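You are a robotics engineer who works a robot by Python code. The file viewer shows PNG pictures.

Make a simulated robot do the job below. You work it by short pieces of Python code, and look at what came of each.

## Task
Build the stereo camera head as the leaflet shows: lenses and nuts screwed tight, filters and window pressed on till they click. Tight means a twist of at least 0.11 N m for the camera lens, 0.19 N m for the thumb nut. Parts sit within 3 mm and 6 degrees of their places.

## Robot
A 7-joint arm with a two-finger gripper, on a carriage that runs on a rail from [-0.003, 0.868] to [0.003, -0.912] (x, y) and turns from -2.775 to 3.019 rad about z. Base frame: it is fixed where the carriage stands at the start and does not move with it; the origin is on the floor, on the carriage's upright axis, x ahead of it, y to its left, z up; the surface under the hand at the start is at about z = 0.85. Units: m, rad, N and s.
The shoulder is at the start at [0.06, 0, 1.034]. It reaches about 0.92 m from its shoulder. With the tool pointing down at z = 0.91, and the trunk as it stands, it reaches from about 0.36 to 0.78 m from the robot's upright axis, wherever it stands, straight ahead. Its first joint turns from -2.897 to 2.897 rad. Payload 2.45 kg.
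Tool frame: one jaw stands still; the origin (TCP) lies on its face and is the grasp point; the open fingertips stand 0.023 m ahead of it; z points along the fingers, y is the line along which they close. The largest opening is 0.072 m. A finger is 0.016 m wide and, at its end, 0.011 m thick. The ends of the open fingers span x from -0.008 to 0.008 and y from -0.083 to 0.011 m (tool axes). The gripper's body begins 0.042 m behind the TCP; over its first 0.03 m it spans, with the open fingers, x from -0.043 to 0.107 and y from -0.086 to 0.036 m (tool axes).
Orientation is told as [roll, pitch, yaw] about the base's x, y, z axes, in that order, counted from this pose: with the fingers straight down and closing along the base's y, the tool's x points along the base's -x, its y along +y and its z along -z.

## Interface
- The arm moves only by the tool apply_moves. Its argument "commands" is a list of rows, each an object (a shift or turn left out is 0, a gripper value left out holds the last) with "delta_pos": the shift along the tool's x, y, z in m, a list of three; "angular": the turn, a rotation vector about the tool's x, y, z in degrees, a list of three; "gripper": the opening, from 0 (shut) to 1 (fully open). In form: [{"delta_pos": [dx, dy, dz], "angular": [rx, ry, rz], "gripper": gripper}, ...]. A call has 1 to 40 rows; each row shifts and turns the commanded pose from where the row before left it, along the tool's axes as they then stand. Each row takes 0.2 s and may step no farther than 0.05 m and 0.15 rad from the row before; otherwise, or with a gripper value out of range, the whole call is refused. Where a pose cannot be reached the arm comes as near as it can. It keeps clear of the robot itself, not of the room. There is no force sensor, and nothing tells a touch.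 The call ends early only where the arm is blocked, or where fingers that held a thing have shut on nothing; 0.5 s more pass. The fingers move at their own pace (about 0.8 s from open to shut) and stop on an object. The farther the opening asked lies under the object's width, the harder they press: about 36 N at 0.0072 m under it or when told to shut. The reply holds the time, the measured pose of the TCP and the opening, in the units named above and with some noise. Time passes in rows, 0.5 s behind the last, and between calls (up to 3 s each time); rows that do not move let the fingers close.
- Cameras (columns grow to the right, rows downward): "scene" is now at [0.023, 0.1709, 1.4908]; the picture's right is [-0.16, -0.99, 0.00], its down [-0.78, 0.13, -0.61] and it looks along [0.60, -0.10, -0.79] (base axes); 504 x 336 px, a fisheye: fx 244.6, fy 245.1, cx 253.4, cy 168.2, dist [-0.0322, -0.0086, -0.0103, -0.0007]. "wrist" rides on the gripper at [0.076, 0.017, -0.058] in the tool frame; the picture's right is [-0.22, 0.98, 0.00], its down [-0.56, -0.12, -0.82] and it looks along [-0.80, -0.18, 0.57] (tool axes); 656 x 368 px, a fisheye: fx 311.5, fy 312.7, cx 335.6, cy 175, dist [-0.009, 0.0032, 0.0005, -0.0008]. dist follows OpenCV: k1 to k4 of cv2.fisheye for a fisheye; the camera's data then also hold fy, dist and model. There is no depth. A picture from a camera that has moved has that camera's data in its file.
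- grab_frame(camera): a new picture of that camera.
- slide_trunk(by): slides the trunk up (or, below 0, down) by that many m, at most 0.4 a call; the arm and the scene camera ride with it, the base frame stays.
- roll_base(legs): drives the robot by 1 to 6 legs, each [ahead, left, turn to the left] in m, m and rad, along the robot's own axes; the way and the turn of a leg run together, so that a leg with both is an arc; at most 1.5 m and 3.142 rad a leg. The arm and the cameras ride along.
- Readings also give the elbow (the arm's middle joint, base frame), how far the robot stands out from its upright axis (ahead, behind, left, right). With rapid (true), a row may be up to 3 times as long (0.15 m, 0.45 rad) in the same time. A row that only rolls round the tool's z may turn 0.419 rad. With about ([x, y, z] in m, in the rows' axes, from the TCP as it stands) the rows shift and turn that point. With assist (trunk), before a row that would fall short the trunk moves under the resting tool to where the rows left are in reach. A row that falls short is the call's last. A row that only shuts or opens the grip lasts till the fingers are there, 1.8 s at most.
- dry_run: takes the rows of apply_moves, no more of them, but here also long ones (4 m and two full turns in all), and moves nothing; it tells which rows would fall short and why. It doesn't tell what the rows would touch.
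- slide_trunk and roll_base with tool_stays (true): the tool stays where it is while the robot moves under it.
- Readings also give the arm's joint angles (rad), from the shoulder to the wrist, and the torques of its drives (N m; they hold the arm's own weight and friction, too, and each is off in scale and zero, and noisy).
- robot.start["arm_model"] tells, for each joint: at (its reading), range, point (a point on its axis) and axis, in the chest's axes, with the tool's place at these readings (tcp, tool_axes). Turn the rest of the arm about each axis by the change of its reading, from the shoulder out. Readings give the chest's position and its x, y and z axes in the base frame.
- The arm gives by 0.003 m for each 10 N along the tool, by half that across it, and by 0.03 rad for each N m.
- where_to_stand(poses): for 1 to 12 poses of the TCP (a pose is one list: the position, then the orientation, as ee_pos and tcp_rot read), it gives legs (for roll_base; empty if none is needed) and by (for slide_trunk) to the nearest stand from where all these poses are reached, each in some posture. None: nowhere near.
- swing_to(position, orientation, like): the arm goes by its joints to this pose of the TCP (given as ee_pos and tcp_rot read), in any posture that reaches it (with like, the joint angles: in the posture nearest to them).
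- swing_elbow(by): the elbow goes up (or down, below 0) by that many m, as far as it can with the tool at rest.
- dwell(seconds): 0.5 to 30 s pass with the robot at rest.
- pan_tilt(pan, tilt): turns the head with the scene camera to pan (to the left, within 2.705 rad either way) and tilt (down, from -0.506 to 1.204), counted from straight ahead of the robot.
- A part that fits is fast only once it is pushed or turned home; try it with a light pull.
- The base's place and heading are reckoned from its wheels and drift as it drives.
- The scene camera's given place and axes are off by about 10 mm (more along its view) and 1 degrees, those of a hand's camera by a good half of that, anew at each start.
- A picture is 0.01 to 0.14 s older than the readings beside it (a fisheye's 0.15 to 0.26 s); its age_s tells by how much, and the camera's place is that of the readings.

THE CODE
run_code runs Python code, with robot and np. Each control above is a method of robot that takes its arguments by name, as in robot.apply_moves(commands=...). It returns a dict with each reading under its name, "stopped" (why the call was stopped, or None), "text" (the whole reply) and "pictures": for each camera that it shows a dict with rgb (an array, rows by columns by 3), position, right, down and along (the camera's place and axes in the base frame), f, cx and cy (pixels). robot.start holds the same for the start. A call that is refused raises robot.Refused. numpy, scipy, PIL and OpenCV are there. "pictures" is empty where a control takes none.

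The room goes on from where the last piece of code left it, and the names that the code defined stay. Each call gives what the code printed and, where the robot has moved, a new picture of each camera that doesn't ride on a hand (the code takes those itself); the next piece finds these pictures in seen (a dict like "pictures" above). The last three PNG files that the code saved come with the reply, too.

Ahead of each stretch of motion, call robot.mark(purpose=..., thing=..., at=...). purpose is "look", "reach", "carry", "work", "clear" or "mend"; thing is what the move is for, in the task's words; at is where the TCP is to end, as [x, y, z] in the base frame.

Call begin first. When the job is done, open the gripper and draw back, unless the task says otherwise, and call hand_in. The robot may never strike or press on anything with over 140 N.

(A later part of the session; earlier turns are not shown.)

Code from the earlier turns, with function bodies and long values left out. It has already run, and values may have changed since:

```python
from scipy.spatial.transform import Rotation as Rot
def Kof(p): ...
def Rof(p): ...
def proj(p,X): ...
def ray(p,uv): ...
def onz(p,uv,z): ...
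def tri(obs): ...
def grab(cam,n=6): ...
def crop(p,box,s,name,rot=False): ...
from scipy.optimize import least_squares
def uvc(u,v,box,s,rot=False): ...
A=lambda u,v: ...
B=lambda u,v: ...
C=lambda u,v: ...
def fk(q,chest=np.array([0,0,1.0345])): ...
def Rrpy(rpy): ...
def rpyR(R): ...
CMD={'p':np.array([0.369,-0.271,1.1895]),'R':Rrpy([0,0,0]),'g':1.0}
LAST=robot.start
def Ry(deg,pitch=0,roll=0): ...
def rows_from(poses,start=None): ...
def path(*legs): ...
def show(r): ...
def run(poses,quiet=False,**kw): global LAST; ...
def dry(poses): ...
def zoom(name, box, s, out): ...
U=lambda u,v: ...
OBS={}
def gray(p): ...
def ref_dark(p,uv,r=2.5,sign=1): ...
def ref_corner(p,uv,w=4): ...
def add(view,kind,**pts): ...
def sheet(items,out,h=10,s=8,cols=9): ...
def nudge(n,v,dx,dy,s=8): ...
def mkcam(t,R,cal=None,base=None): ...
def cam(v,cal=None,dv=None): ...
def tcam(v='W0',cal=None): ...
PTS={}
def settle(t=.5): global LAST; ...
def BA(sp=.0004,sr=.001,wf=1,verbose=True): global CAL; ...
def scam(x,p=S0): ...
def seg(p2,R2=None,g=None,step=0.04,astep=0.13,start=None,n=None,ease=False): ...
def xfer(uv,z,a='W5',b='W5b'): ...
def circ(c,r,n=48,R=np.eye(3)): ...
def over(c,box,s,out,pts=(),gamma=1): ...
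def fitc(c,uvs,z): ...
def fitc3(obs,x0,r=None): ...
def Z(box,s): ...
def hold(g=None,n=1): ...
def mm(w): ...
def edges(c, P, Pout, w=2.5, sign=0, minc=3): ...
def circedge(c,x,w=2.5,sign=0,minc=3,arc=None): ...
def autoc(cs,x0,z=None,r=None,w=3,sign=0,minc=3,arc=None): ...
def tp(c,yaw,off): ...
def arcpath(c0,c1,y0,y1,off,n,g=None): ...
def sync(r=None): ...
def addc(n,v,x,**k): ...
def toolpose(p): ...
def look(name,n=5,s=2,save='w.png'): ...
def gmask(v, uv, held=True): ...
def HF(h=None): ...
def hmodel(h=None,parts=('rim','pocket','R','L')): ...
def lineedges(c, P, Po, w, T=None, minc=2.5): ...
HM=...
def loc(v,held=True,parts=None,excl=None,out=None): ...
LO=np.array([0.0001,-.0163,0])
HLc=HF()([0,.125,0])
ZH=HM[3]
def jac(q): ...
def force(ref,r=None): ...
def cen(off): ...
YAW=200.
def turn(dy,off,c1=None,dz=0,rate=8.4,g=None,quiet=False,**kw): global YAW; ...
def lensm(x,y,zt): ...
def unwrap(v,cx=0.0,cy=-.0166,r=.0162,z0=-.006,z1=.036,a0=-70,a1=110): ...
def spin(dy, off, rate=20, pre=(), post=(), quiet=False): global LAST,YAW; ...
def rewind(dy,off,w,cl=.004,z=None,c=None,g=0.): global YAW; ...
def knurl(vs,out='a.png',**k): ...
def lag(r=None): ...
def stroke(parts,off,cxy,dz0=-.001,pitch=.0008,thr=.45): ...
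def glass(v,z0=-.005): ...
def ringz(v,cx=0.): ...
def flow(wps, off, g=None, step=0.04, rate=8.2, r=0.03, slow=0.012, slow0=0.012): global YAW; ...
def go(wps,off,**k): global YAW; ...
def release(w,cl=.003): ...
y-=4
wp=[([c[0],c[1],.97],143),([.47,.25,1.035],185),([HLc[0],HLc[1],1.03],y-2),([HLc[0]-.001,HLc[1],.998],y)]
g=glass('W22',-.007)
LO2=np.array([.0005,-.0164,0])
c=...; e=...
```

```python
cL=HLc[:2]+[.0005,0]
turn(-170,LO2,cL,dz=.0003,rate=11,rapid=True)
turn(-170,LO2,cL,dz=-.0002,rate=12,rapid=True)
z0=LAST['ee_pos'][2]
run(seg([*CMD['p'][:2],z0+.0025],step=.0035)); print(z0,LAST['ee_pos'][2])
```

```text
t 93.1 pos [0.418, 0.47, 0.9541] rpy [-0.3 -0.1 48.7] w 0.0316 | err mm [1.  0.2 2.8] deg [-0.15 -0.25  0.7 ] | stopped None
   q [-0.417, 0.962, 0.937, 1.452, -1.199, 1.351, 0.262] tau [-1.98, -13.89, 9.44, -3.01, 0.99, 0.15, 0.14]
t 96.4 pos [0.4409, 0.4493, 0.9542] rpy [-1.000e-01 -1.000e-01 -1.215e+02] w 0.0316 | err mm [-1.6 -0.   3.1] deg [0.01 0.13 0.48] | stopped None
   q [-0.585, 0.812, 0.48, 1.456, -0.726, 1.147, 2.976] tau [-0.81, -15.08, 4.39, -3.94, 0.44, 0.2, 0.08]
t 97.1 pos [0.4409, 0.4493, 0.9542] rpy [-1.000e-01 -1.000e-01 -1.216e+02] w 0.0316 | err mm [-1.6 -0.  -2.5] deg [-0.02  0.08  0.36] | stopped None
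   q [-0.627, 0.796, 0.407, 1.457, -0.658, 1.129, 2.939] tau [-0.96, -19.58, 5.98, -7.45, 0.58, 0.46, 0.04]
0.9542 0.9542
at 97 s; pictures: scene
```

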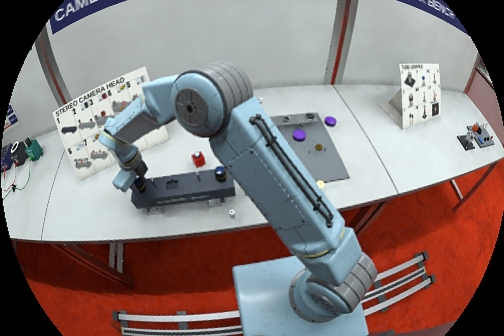

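```python
rewind(338,LO,40.5,z=.9538,c=cL)
res=stroke([165,165],LO,cL,dz0=-.0005)
if not res:
    rewind(330,LO,40.5,z=.953,c=cL); look('W26',save=None)
    res=stroke([130,100,100],LO,cL,dz0=-.0005)
settle(); look('W27'); v='W27'; c=loc(v,parts=['rim','pocket']); a=c['R'].T@(HLc+[0,0,.02]-c['t']); print('ring h',c['t'][2]-ringz(v,a[0])-ZH,res)
```

```text
t 102.9 pos [0.437, 0.445, 0.954] rpy [ 3.000e-01 -1.000e-01 -1.434e+02] w 0.0316 | err mm [-1.4 -0.2  0.2] deg [-0.3  -0.08  0.59] | stopped None
   q [-0.3, 1.025, 1.077, 1.48, -1.347, 1.435, -2.672] tau [-1.38, -16.6, 11.04, -4.39, 0.25, -0.44, 0.13]
t 106.1 pos [0.4158, 0.4698, 0.954] rpy [ 0.1 -0.1 51.4] w 0.0316 | err mm [-0.4  1.   1.1] deg [0.16 0.02 0.39] | stopped None
   q [-0.449, 0.923, 0.85, 1.463, -1.1, 1.286, 0.192] tau [-1.39, -16.75, 9.72, -4.41, 0.65, -0.01, 0.23]
t 109.3 pos [0.4415, 0.4527, 0.9542] rpy [ 1.000e-01 -1.000e-01 -1.138e+02] w 0.0316 | err mm [-2.2  1.   1.6] deg [-0.15 -0.06  0.21] | stopped None
   q [-0.67, 0.794, 0.337, 1.442, -0.6, 1.121, 2.768] tau [-1.72, -16.96, 4.49, -7.01, 0.62, -0.46, 0.26]
t 115.2 pos [0.437, 0.4458, 0.9552] rpy [  -0.3   -0.2 -143.8] w 0.0316 | err mm [-1.4  0.6  2.2] deg [0.18 0.34 0.24] | stopped None
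   q [-0.288, 1.038, 1.103, 1.484, -1.372, 1.447, -2.662] tau [-1.4, -16.81, 12.01, -4.3, 0.42, -0.35, 0.12]
t 118.0 pos [0.4129, 0.4605, 0.9531] rpy [-0.2 -0.1 85.8] w 0.0316 | err mm [0.3 0.8 0.9] deg [ 0.1  -0.18 -0.17] | stopped None
   q [-0.396, 0.942, 0.935, 1.504, -1.183, 1.312, -0.361] tau [-1.95, -15.96, 9.5, -2.92, 0.6, -0.08, 0.19]
t 120.2 pos [0.4328, 0.4729, 0.9537] rpy [ -0.1  -0.2 -14.1] w 0.0316 | err mm [-0.1 -1.3  1.7] deg [-0.17 -0.19 -0.09] | stopped None
   q [-0.532, 0.895, 0.679, 1.389, -0.948, 1.258, 1.216] tau [-2.46, -17.07, 7.61, -5.28, 0.66, -0.5, 0.21]
t 122.5 pos [0.4433, 0.451, 0.9534] rpy [-1.000e-01 -2.000e-01 -1.137e+02] w 0.0316 | err mm [-0.4 -0.7  1.6] deg [-0.13  0.12  0.33] | stopped None
   q [-0.644, 0.803, 0.382, 1.443, -0.639, 1.129, 2.787] tau [-1.89, -17.1, 6.22, -6.58, 0.87, -0.81, 0.23]
t 123.0 pos [0.4433, 0.4509, 0.9533] rpy [   0.    -0.2 -114. ] w 0.0316 | err mm [-0.4 -0.8  1.5] deg [-0.16  0.07 -0.02] | stopped None
   q [-0.644, 0.803, 0.38, 1.443, -0.637, 1.129, 2.793] tau [-1.21, -16.3, 5.14, -6.8, 0.44, -0.61, 0.21]
loc W27 n 93 mad 0.3 dv [-0.89  0.31 -0.34] t [0.4435 0.4516 0.9531] t-cmd [-0.21 -0.1   1.3 ]
ring h 0.0193221312728169 False
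at 123 s; pictures: scene, w.png
```

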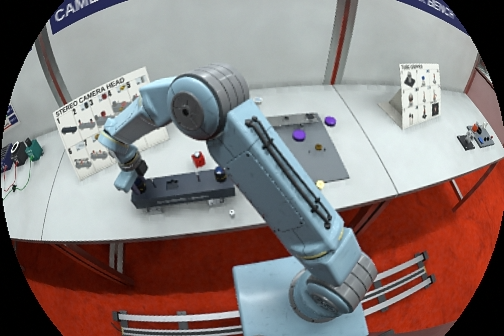

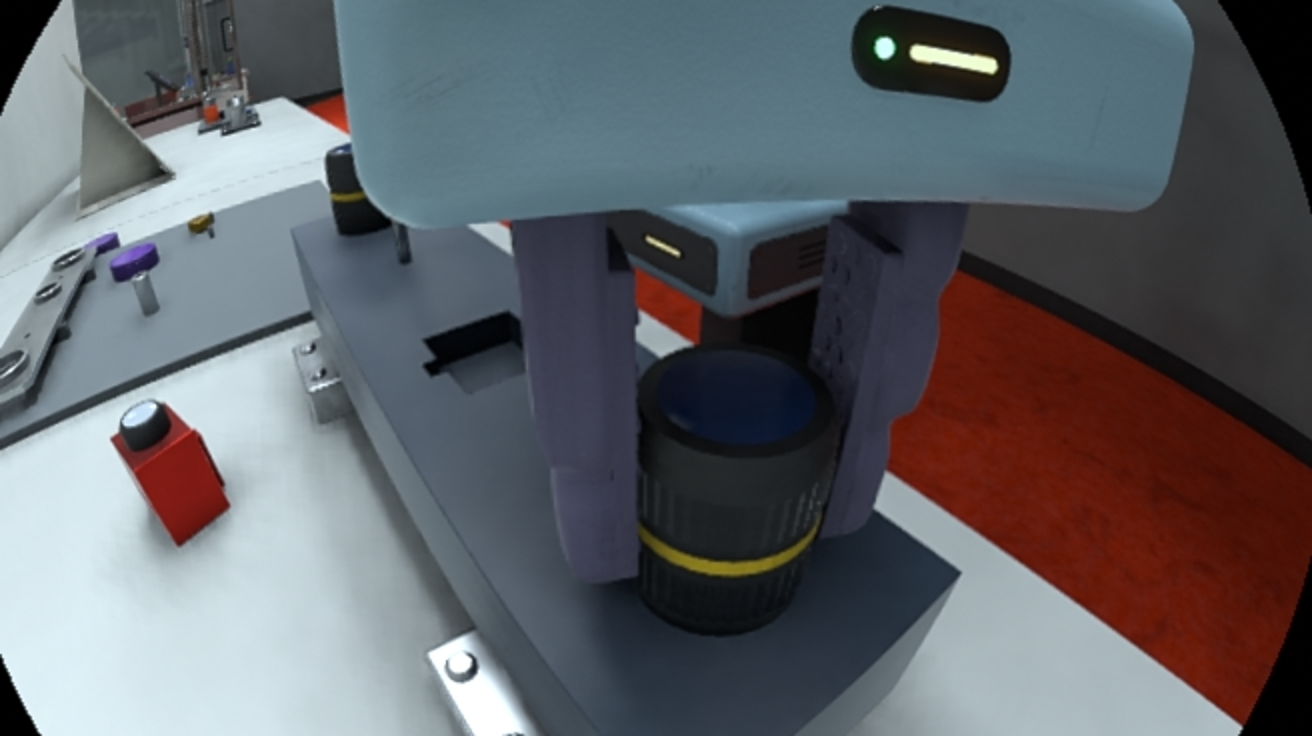

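```python
rewind(215,LO,40.5,z=.953,c=cL); look('W28',save=None)
res=stroke([95,40,40,40],LO,cL,dz0=-.0005)
settle(); look('W29'); v='W29'; c=loc(v,parts=['rim','pocket']); a=c['R'].T@(HLc+[0,0,.02]-c['t']); print('ring h',c['t'][2]-ringz(v,a[0])-ZH,res,YAW)
knurl(['W28','W29'])
```

```text
t 127.8 pos [0.4115, 0.4569, 0.9541] rpy [-1.00e-01  0.00e+00  1.01e+02] w 0.0316 | err mm [-1.3  1.5  1.1] deg [ 0.01 -0.06 -0.04] | stopped None
   q [-0.377, 0.951, 0.965, 1.513, -1.21, 1.33, -0.62] tau [-0.99, -16.55, 9.77, -3.93, 0.6, 0.47, 0.16]
t 129.8 pos [0.4276, 0.4753, 0.9542] rpy [-0.1 -0.1  7.6] w 0.0316 | err mm [0.4 0.6 1.9] deg [-0.1  -0.13  1.56] | stopped None
   q [-0.506, 0.909, 0.744, 1.405, -1.009, 1.274, 0.88] tau [-2.61, -15.92, 8.9, -5.59, 0.86, -0.23, 0.64]
RESISTS
t 130.3 pos [0.4277, 0.4752, 0.9542] rpy [-0.2 -0.1  7.4] w 0.0316 | err mm [0.5 0.5 1.9] deg [-0.16 -0.13  1.45] | stopped None
   q [-0.506, 0.909, 0.744, 1.405, -1.009, 1.274, 0.881] tau [-2.01, -15.99, 8.51, -5.47, 0.8, -0.37, 0.57]
loc W29 n 113 mad 0.23 dv [-1.12 -0.04 -0.02] t [0.4267 0.475  0.9538] t-cmd [-0.56  0.32  1.53]
ring h 0.019191111435042152 True 6
at 130 s; pictures: scene, w.png, a.png
```

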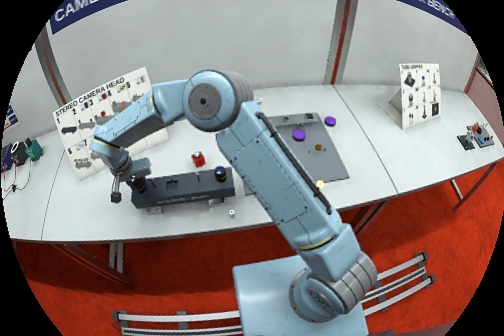

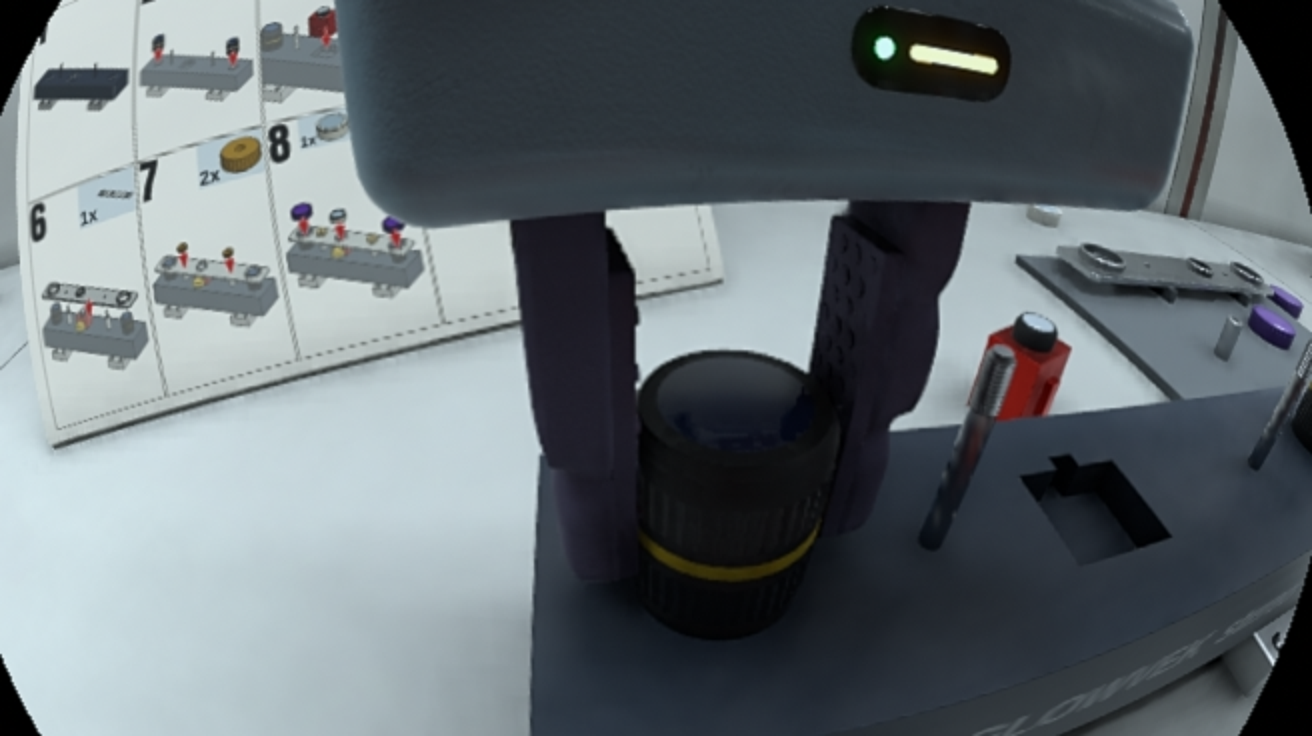

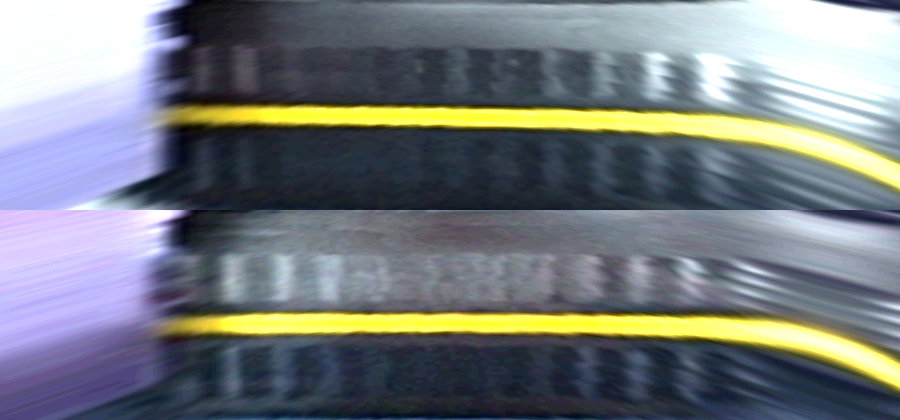

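```python
za=over(cam('W13'),(960,420,1140,610),10,'a.png',gamma=.7)
zb_=over(cam('W27'),(90,380,250,560),10,'b.png',gamma=.7)
zc_=over(cam('W2'),(450,530,580,670),13,'c.png',gamma=.7)
```

```text
at 130 s; pictures: a.png, b.png, c.png
```

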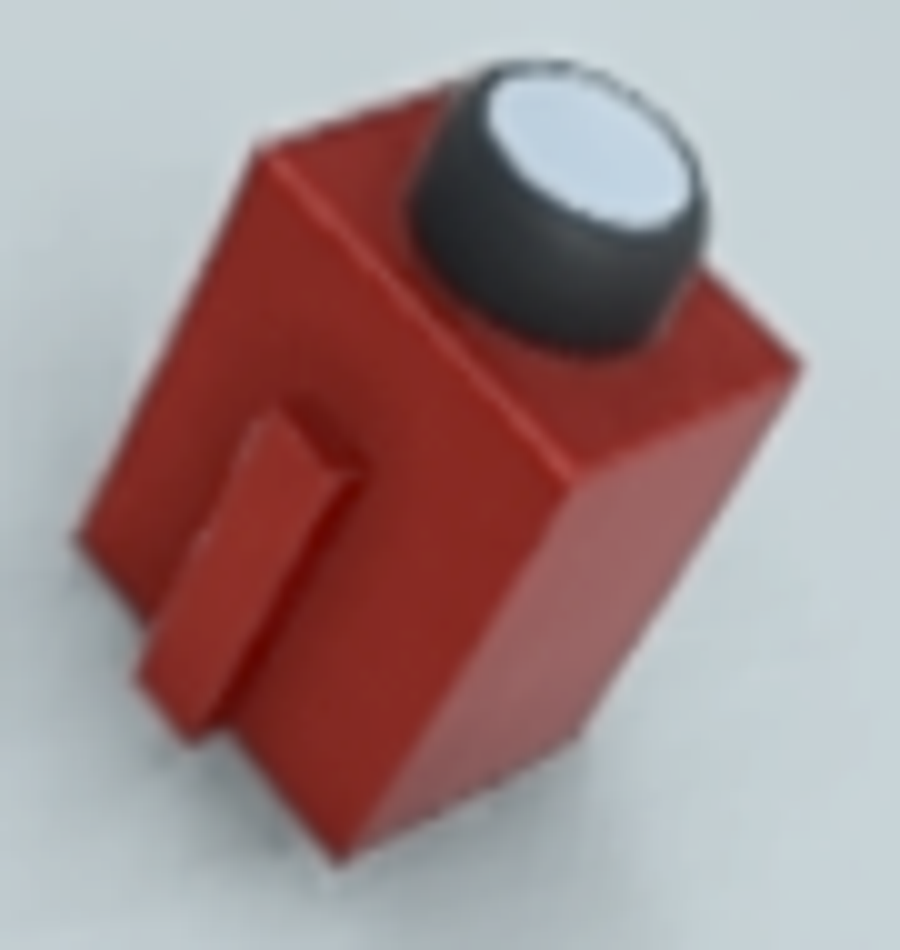

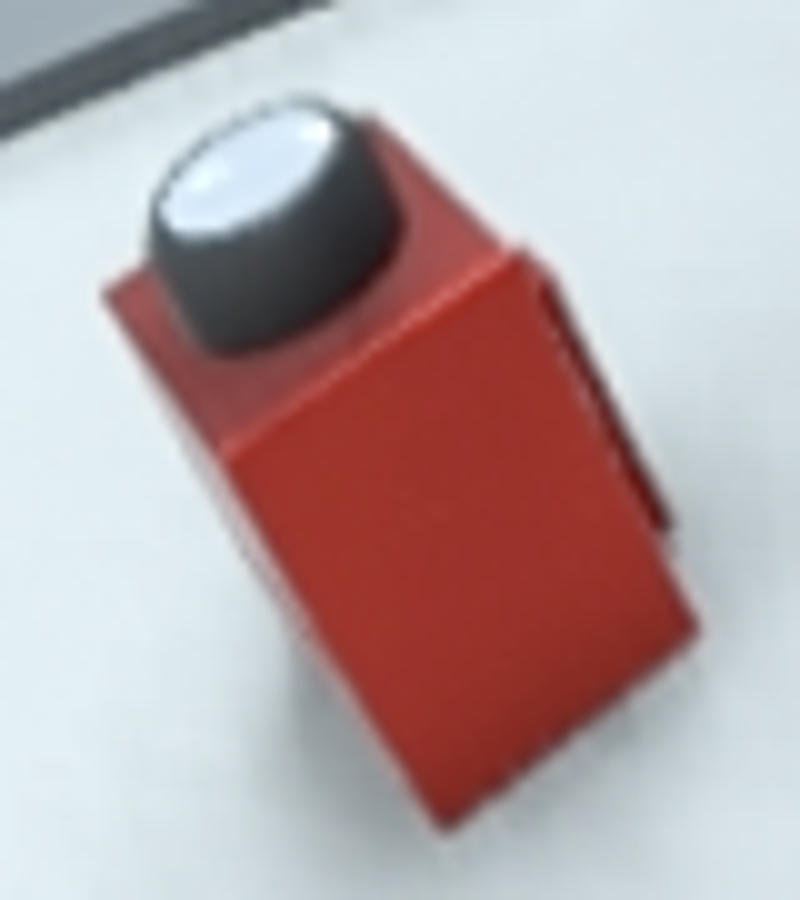

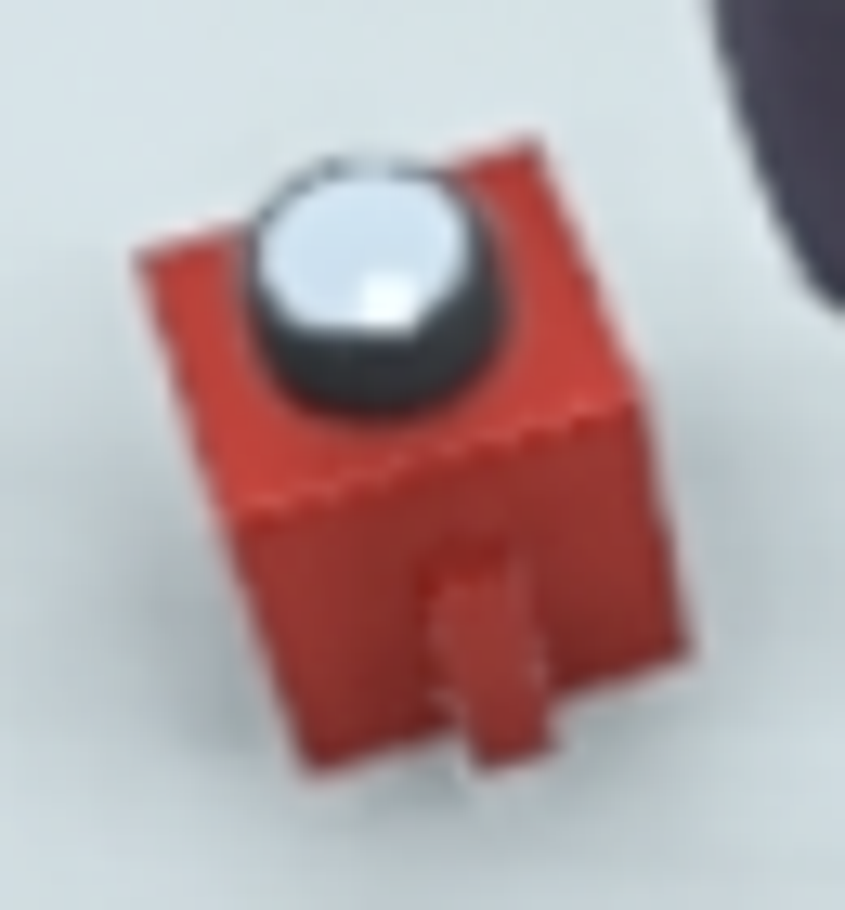

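```python
add('W13','m',tKL=za(258,147),tKR=za(572,480),tFR=za(806,366),bKL=za(72,543),bKR=za(341,866))
add('W27','m',tFL=zb_(226,455),tKL=zb_(520,252),tKR=zb_(371,108),tFR=zb_(101,293),bKL=zb_(703,630),red=zb_(247,173))
add('W2','m',tFL=zc_(131,252),tFR=zc_(540,133),tKL=zc_(230,517),tKR=zc_(642,395),bKL=zc_(305,783),bKR=zc_(697,655))
add('W22','c',hFR=(100,433),hNL=(862,617),pNR=(385,497),pNL=(467,538),pFR=(325,555),matNR=(71,330)); addc('cL','W22',[*HLc,.013],z=ZH,minc=1.5); addc('cL','W5b',[*HLc,.013],z=ZH); addc('cL','W2',[*HLc,.013],z=ZH)
add('W23','c',hFR=(61,360),hNL=(906,514),pNR=(348,396),pNL=(435,432),pFR=(273,455),matNR=(55,294))
add('W27','c',hFR=(290,229),hNL=(961,573),pNR=(510,311),pFR=(422,339))
add('W29','c',hFL=(541,454),pFL=(1019,477),pFR=(1113,459),pNR=(1172,537),matFL=(1017,254))
for k in [k for k in OBS if k[:2]=='L_'][::2]: OBS.pop(k)
BA(sp=.00035,wf=.7,verbose=False)
for n in ['cR','cL','hFR','hNR','hFL','hNL','pNR','pNL','pFL','pFR','tKL','tKR','tFL','tFR','bKL','bKR','red']: print(n,PTS[n].round(4),[round(float(np.linalg.norm(proj(cam(v),PTS[n])-uv)),1) for v,uv in OBS[n].items()])
views=['W5b','W6','W9','W11','W12','W2','W22','W23','W27','W29']
for w in (2,1.5):
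    P,Po=hmodel(); E=[]
    for v in views:
        uv,n,ok=lineedges(cam(v),P,Po,w); ok&=~gmask(v,uv,v not in('W5b','W6','W9','W2'))
        if v in('W12','W22','W23','W27','W29'): ok[-48:-24]=False
        if v in('W23','W27','W29'): ok[-24:]=False
        E.append((cam(v),uv,n,ok))
    s=least_squares(lambda h:np.concatenate([((proj(c,hmodel(h)[0])-uv)*n).sum(1)[ok] for c,uv,n,ok in E]),HM,loss='cauchy',f_scale=.3,x_scale=1e-3); HM=s.x
print(HM.round(5),np.median(abs(s.fun)),len(s.fun)); ZH=HM[3]; HRc=HF()([0,-.125,0]); HLc=HF()([0,.125,0])
```

```text
circle [0.42842 0.45837 0.91857 0.0131 ] n [55] mad mm 0.054
circle [0.42855 0.45876 0.91857 0.01298] n [60] mad mm 0.076
circle [0.42819 0.45823 0.91857 0.01295] n [60] mad mm 0.115
cal mm [-3.91 -2.35 -1.87] deg [-0.1 -0.3 -0.3] sd [0.19 0.18 0.49] [0.03 0.05 0.05] cost 88.1 dof 288
fingers [array([ 1.5, -0. ]), array([2.1, 0.3]), array([-0.7,  1. ])]
cR [0.4298 0.2083 0.919 ] [0.3, 0.3, 0.1, 0.2, 0.1, 0.2]
cL [0.4288 0.4582 0.9191] [0.1, 0.2, 0.1]
hFR [0.4673 0.1734 0.9189] [0.2, 0.2, 0.1, 0.5, 0.6, 0.4, 0.3, 0.1, 0.3, 0.3, 0.3, 0.4]
hNR [0.3926 0.1733 0.9188] [0.7, 0.9, 0.1, 0.4, 0.4, 0.0]
hFL [0.4659 0.493  0.9191] [0.1, 0.1, 0.2, 0.1]
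hNL [0.3916 0.4931 0.9191] [0.3, 0.1, 0.2, 0.1]
pNR [0.4141 0.3398 0.9191] [0.2, 0.5, 0.1, 0.1, 0.5, 0.2, 0.2]
pNL [0.4139 0.3764 0.919 ] [0.1, 0.4, 0.2, 0.1, 0.0]
pFL [0.4444 0.3764 0.9191] [0.1, 0.1, 0.0]
pFR [0.4445 0.3401 0.9191] [0.1, 0.2, 0.1, 0.1, 0.1]
tKL [0.5336 0.2903 0.8905] [0.3, 0.6, 0.5]
tKR [0.5473 0.2584 0.8906] [0.1, 0.1, 0.1]
tFL [0.5598 0.3025 0.8909] [0.1, 0.1]
tFR [0.5745 0.2699 0.8904] [0.3, 0.2, 0.3]
bKL [0.5335 0.2907 0.8508] [0.2, 0.2, 0.3]
bKR [0.5478 0.2583 0.8513] [0.0, 0.0]
red [0.5539 0.2804 0.9003] [0.1, 0.2, 0.0, 0.2, 0.4, 0.3]
[0.42937 0.33326 0.00292 0.91904 0.03736 0.15996 0.02495 0.01533 0.01843
 0.125   0.01306] 0.19062207078219312 1323
at 130 s; pictures: none, as the robot has not moved
```

```python
PC=np.mean([PTS[k] for k in ['tKL','tKR','tFL','tFR']],0); PO=np.array([0,-.0178,0]); POo=PO+[0,-.005,0]
robot.mark(purpose='clear',thing='second camera lens',at=[*CMD['p'][:2],1.02]); release(40.5,.004)
robot.mark(purpose='reach',thing='projector',at=tp([*PC[:2],.895],203.8,PO)[0].tolist())
c=cen(POo); wp=[([c[0],c[1],1.03],YAW),([.53,.31,1.02],180),([*PC[:2],.985],203.8),([*PC[:2],.935],203.8)]
P=flow(wp,POo,rate=13); P=[(p,R,mm(47) if i>4 else None) for i,(p,R,_) in enumerate(P)]
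d=dry(P)
if 'every row' in d['text']:
    run(P,quiet=True,rapid=True); YAW=203.8; settle(); look('W30'); c=cam('W30')
    z1=over(c,(560,440,920,736),7,'b.png',[np.array([PTS[k] for k in ['tKL','tKR','tFL','tFR','red']])],gamma=.7)
```

```text
every row is in reach
t 136.3 pos [0.5617, 0.2614, 0.9358] rpy [  -0.2    0.2 -156. ] w 0.0469 | err mm [-1.3  2.   0.8] deg [ 0.23 -0.09  0.24] | stopped None
   q [0.136, 1.051, 1.124, 1.58, -1.403, 1.393, -2.749] tau [0.24, -16.44, 11.03, -4.06, 0.08, -0.11, 0.13]
at 136 s; pictures: scene, w.png, b.png
```

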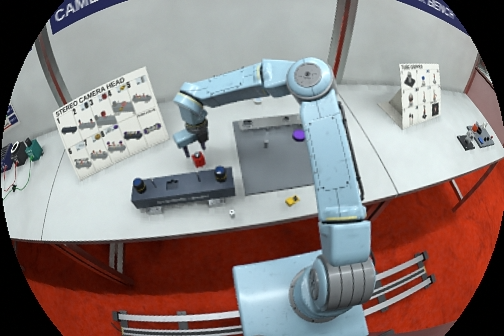

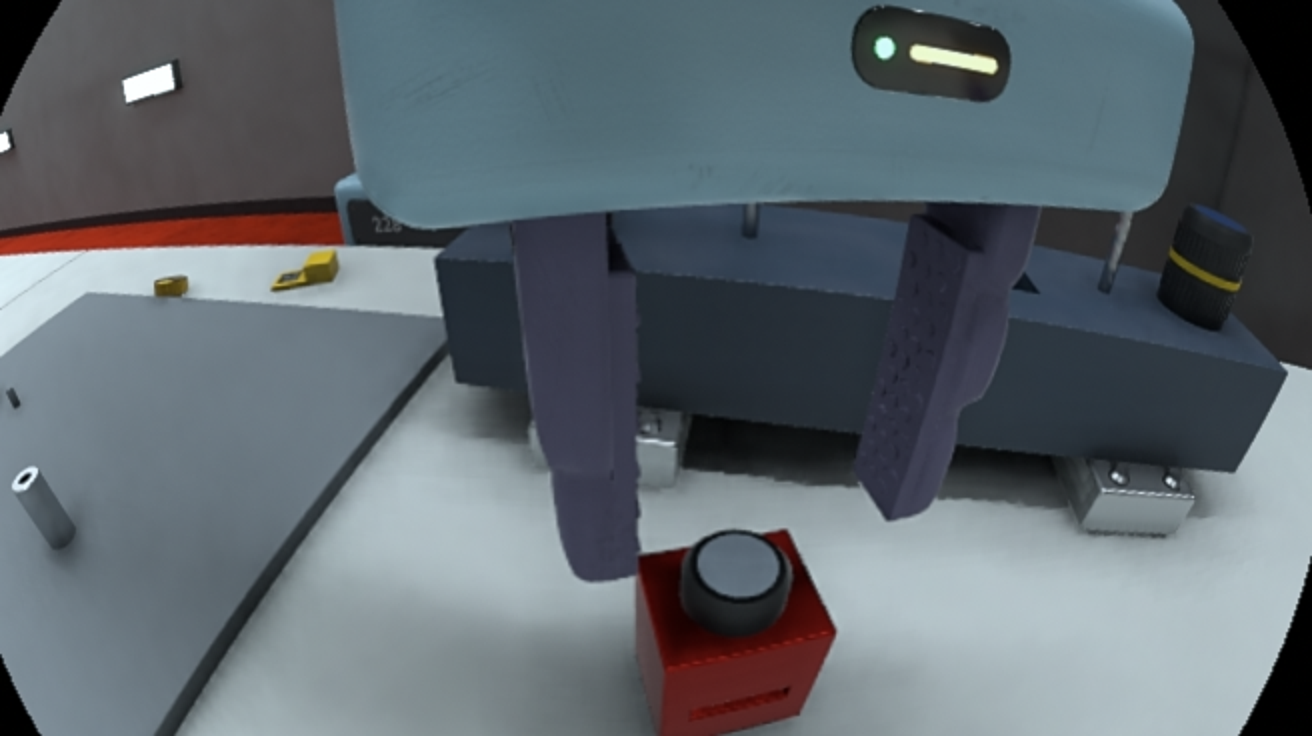

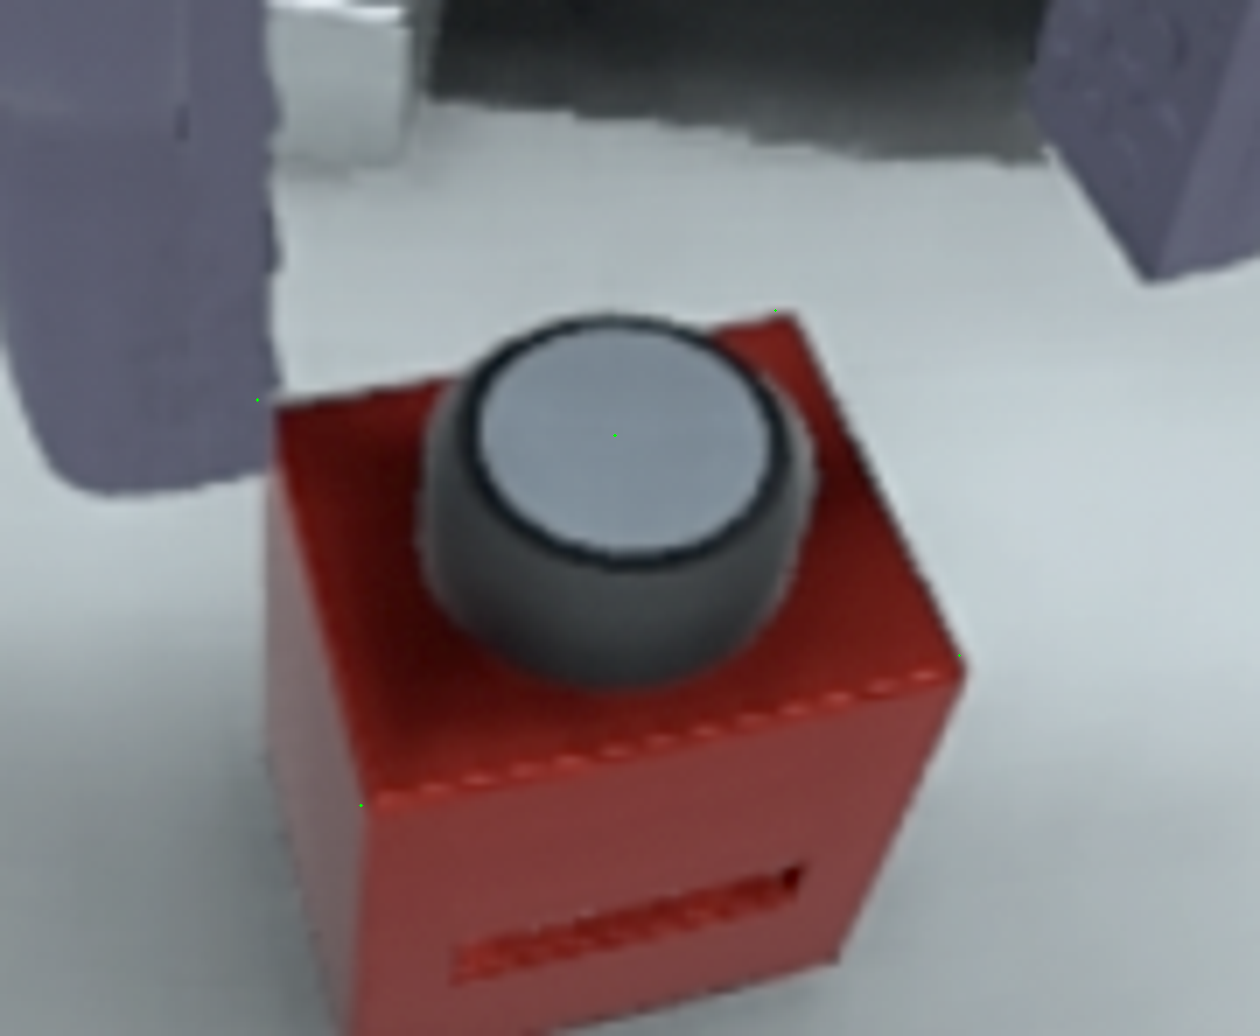

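```python
Q=onz(c,np.array([z1(*q) for q in [(273,405),(795,313),(967,668),(368,805)]]),.8906); PC2=Q.mean(0); print(Q.round(4),PC2.round(4),PC.round(4))
def close_on(target,off,g=0.,xtol=.0008):
    # shift so that the fixed jaw meets the part, then shut
    R=CMD['R']; d=R.T@(np.array(target)-(np.array(LAST['ee_pos'])+R@off)); print('shift',(d*1e3).round(1))
    assert np.linalg.norm(d)<.012
    if abs(d[0])<xtol: d[0]=0
    P=seg(CMD['p']+R@d); P+=[(P[-1][0],P[-1][1],g)]; run(P)
run(seg(CMD['p']+[.001,-.001,-.040],step=.015,ease=True))
close_on([*PC2[:2],.895],PO); settle(); look('W31')
z1=over(tcam('W31'),(600,340,900,720),6,'b.png',gamma=.7)
```

```text
[[0.5475 0.2594 0.8906]
 [0.5337 0.2916 0.8906]
 [0.5604 0.303  0.8906]
 [0.5745 0.2703 0.8906]] [0.554  0.2811 0.8906] [0.5538 0.2803 0.8906]
t 137.5 pos [0.563, 0.2615, 0.8953] rpy [  -0.2    0.2 -156. ] w 0.0469 | err mm [-1.   3.1  0.3] deg [ 0.23 -0.09  0.24] | stopped None
   q [0.124, 1.105, 1.079, 1.595, -1.433, 1.321, -2.698] tau [-0.54, -16.48, 10.82, -3.67, 0.05, -0.04, 0.11]
shift [-0.3 -3.7  0.3]
t 138.4 pos [0.5609, 0.2648, 0.8957] rpy [  -0.2    0.2 -156. ] w 0.0354 | err mm [-1.6  3.   1. ] deg [ 0.23 -0.09  0.24] | stopped None
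   q [0.119, 1.105, 1.079, 1.599, -1.433, 1.319, -2.69] tau [0.6, -16.37, 10.74, -3.39, 0.08, -0.19, 0.17]
t 138.9 pos [0.5609, 0.2646, 0.8957] rpy [  -0.2    0.2 -156. ] w 0.0354 | err mm [-1.6  2.8  1. ] deg [ 0.23 -0.09  0.24] | stopped None
   q [0.119, 1.105, 1.08, 1.599, -1.433, 1.319, -2.69] tau [0.45, -16.36, 10.83, -3.68, 0.04, -0.06, 0.15]
at 139 s; pictures: scene, w.png, b.png
```

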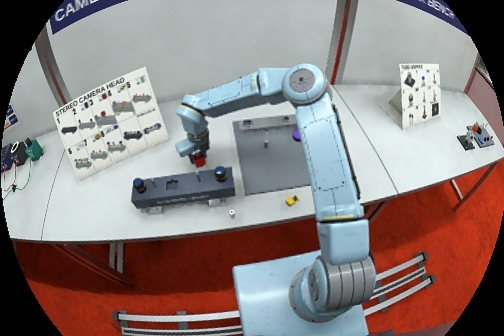

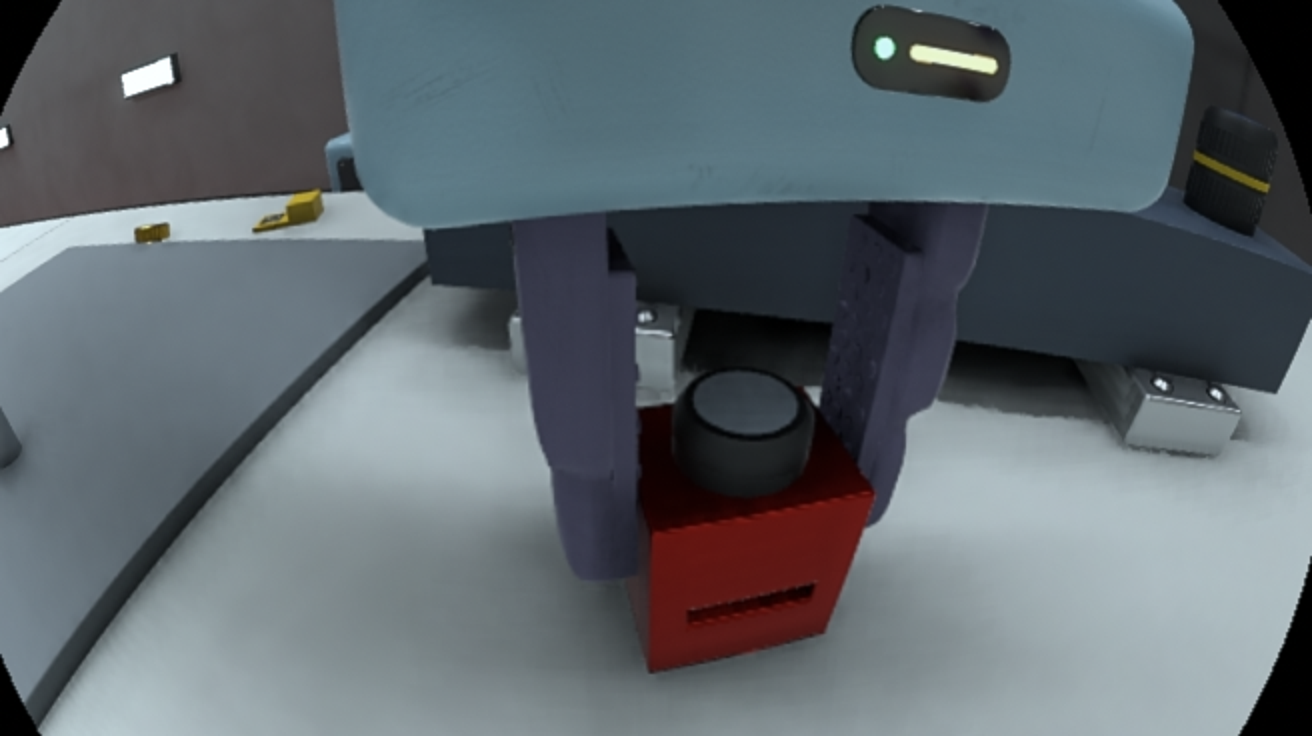

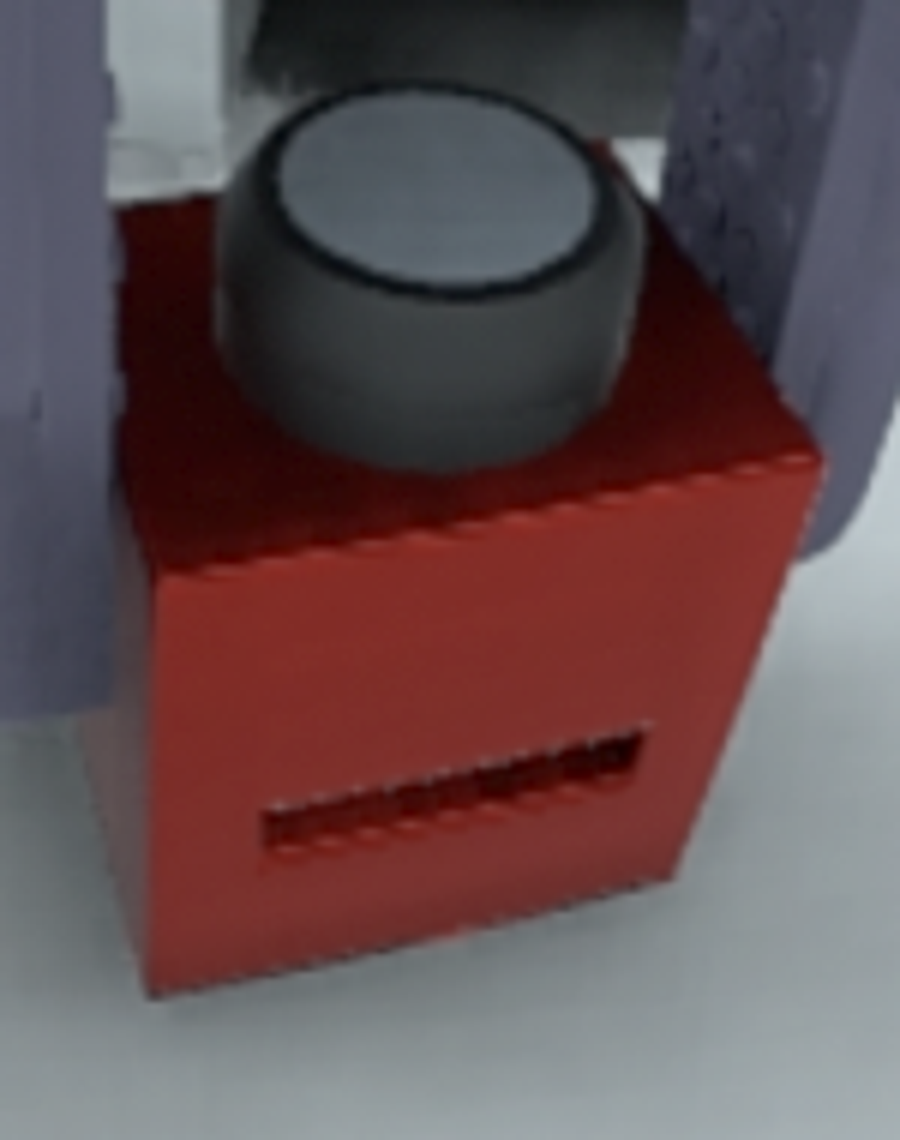

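```python
def onplane(c,uv,p0,n):
    d=ray(c,np.array(uv)); t=((np.array(p0)-c['position'])@n)/(d@n); return c['position']+d*t[...,None]
tc=tcam('W31')
UV=np.array([z1(*q) for q in [(155,578),(825,455),(146,1002),(677,877),(607,140)]])
M=np.array([[.015,.018,0],[.015,-.018,0],[.015,.018,.04],[.015,-.018,.04],[-.015,-.018,0]])
s=least_squares(lambda x:(proj(tc,M+x)-UV).ravel(),[0,-.018,.005]); print(s.x,s.fun.round(2)); PT=s.x.copy()
s=least_squares(lambda x:(proj(tc,Rot.from_rotvec(x[3:]).apply(M)+x[:3])-UV).ravel(),[0,-.018,.005,0,0,0]); print(s.x[:3],np.degrees(s.x[3:]),s.fun.round(2))
SL=onplane(tc,[z1(*q) for q in [(262,810),(648,728),(636,775),(262,857)]],PT+[.015,0,0],np.array([1.,0,0])); print('slot',((SL-PT)*1e3).round(2))
KC=HF()([0,.025,0]); PO=np.array([PT[0],PT[1],0]); YH=np.degrees(HM[2]); print(KC,YH)
robot.mark(purpose='carry',thing='projector',at=tp([*KC[:2],.955],YH,PO)[0].tolist())
c=cen(PO); wp=[([c[0],c[1],1.03],195),([*KC[:2],1.035],10),([*KC[:2],.99],YH)]
P=flow(wp,PO,rate=11); d=dry(P)
if 'every row' in d['text']:
    run(P,quiet=True,rapid=True); YAW=YH; settle(); look('W32'); HP=['rim']
    c=loc('W32',parts=['rim','pocket'],excl=lambda x,y:(x>620)&(x<880)&(y<680)); print((c['t']+c['R']@(PT+[0,0,.04])-KC).round(4))
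    over(c,(560,340,920,736),5,'b.png',[hmodel()[0],c['t']+(M+PT)@c['R'].T],gamma=.7)
```

```text
[-0.00068204 -0.01844561  0.00589905] [-0.34 -1.47 -0.4   0.24 -0.56  0.39  0.67  0.13  0.93  1.21]
[-0.00108481 -0.01869683  0.00627705] [-0.03564708  0.74662802  0.79124996] [ 0.04 -0.16 -0.14  0.16 -0.52  0.48  0.39 -0.82  0.24  0.32]
slot [[ 15.    11.81  20.47]
 [ 15.   -11.8   21.  ]
 [ 15.   -12.07  25.85]
 [ 15.    11.54  25.4 ]]
[0.42929659 0.35826277 0.91903835] 0.16705093202337792
every row is in reach
t 144.5 pos [0.426, 0.3779, 0.9918] rpy [0.1 0.  0.7] w 0.0354 | err mm [-2.6  1.2  1.8] deg [0.11 0.   0.58] | stopped None
   q [-0.295, 0.702, 0.768, 1.698, -0.881, 1.145, 0.946] tau [0.22, -15.06, 6.88, -5.41, -0.08, 0.12, 0.14]
loc W32 n 84 mad 0.3 dv [ 0.36 -0.17 -0.19] t [0.4271 0.3778 0.9912] t-cmd [-1.48  1.05  1.15]
[-0.0013  0.0012  0.0262]
at 144 s; pictures: scene, w.png, b.png
```

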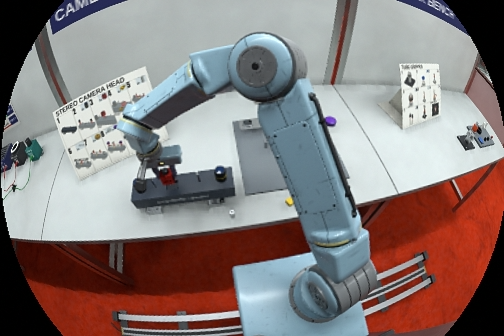

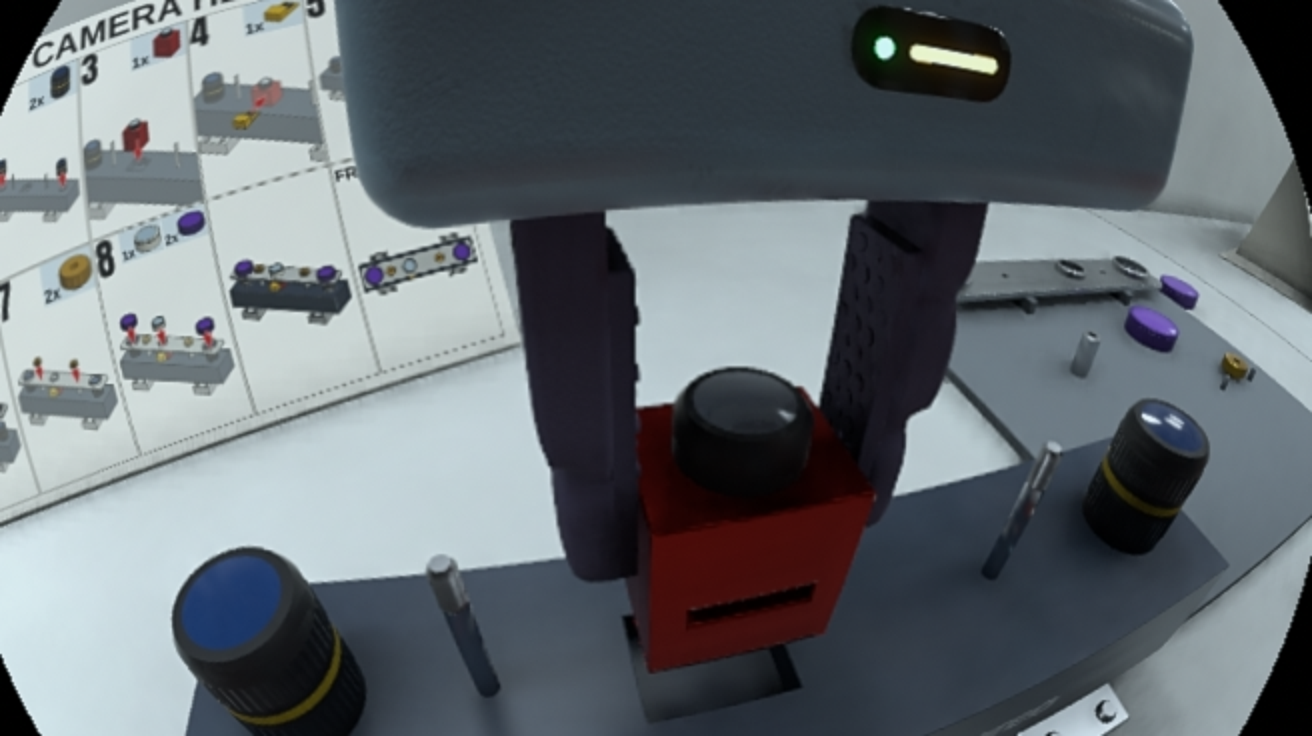

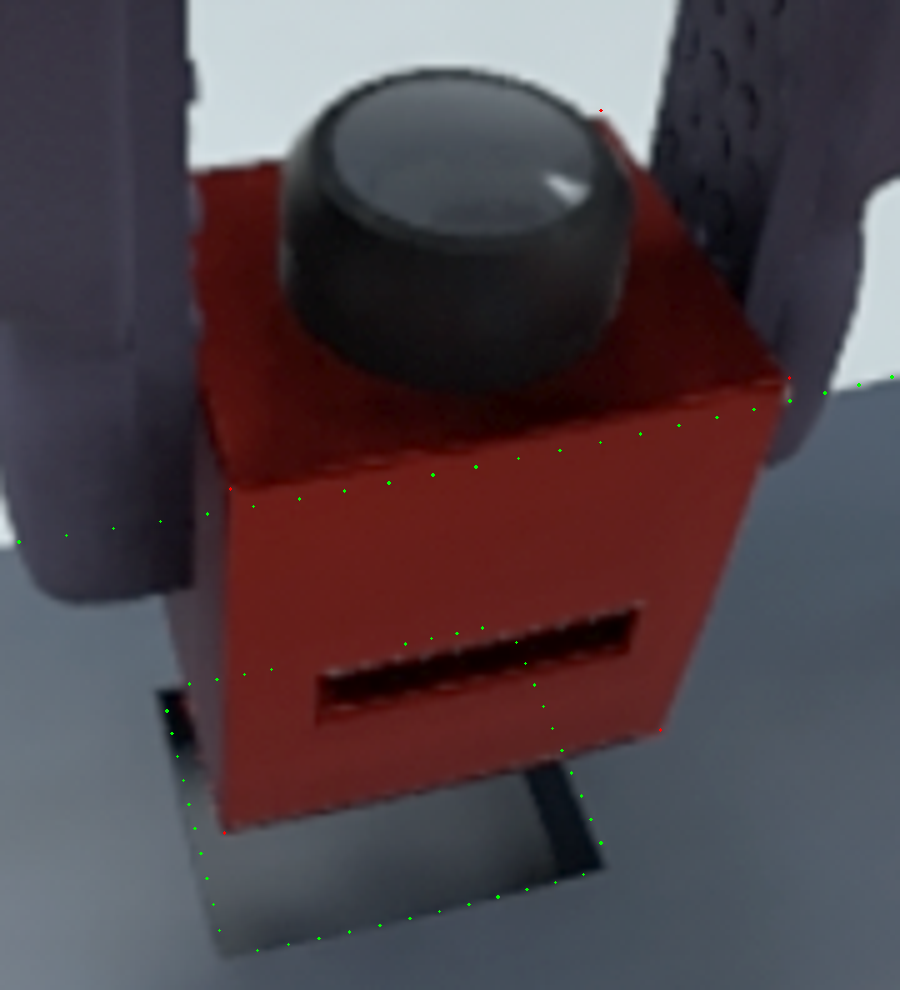

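```python
PX=s.x.copy()
def projerr(v):
    c=loc(v,parts=['rim','pocket'],excl=lambda x,y:(x>620)&(x<880)&(y<676-(x-650)*.22))
    Rb=c['R']@Rot.from_rotvec(PX[3:]).as_matrix(); b=c['t']+c['R']@PX[:3]+Rb@[0,0,.04]
    e=b-KC; print('err',(e*1e3).round(2),'rpy',np.degrees(rpyR(Rb)).round(2)); return e
e=projerr('W32')
run(seg(CMD['p']+[-e[0],-e[1],-.0235],step=.012,ease=True),quiet=True); settle(); look('W33',save=None); e=projerr('W33')
over(cam('W33'),(560,440,920,736),7,'b.png',[hmodel(parts=['pocket'])[0]],gamma=.7);
```

```text
loc W32 n 86 mad 0.3 dv [ 0.37 -0.32 -0.22] t [0.4271 0.3776 0.9911] t-cmd [-1.47  0.9   1.13]
err [-1.37  0.79 25.77] rpy [0.16 0.74 0.01]
t 145.9 pos [0.4266, 0.3767, 0.9675] rpy [0.2 0.1 0.3] w 0.0354 | err mm [-3.3  0.8  1. ] deg [0.23 0.06 0.12] | stopped None
   q [-0.309, 0.731, 0.744, 1.717, -0.89, 1.087, 0.995] tau [0.18, -14.96, 6.3, -5.84, -0.05, 0.11, 0.14]
loc W33 n 88 mad 0.3 dv [ 0.43 -0.16 -0.49] t [0.4276 0.3771 0.9676] t-cmd [-2.35  1.15  1.07]
err [-1.06  0.3   2.2 ] rpy [ 0.22  0.75 -0.51]
at 146 s; pictures: scene, b.png
```

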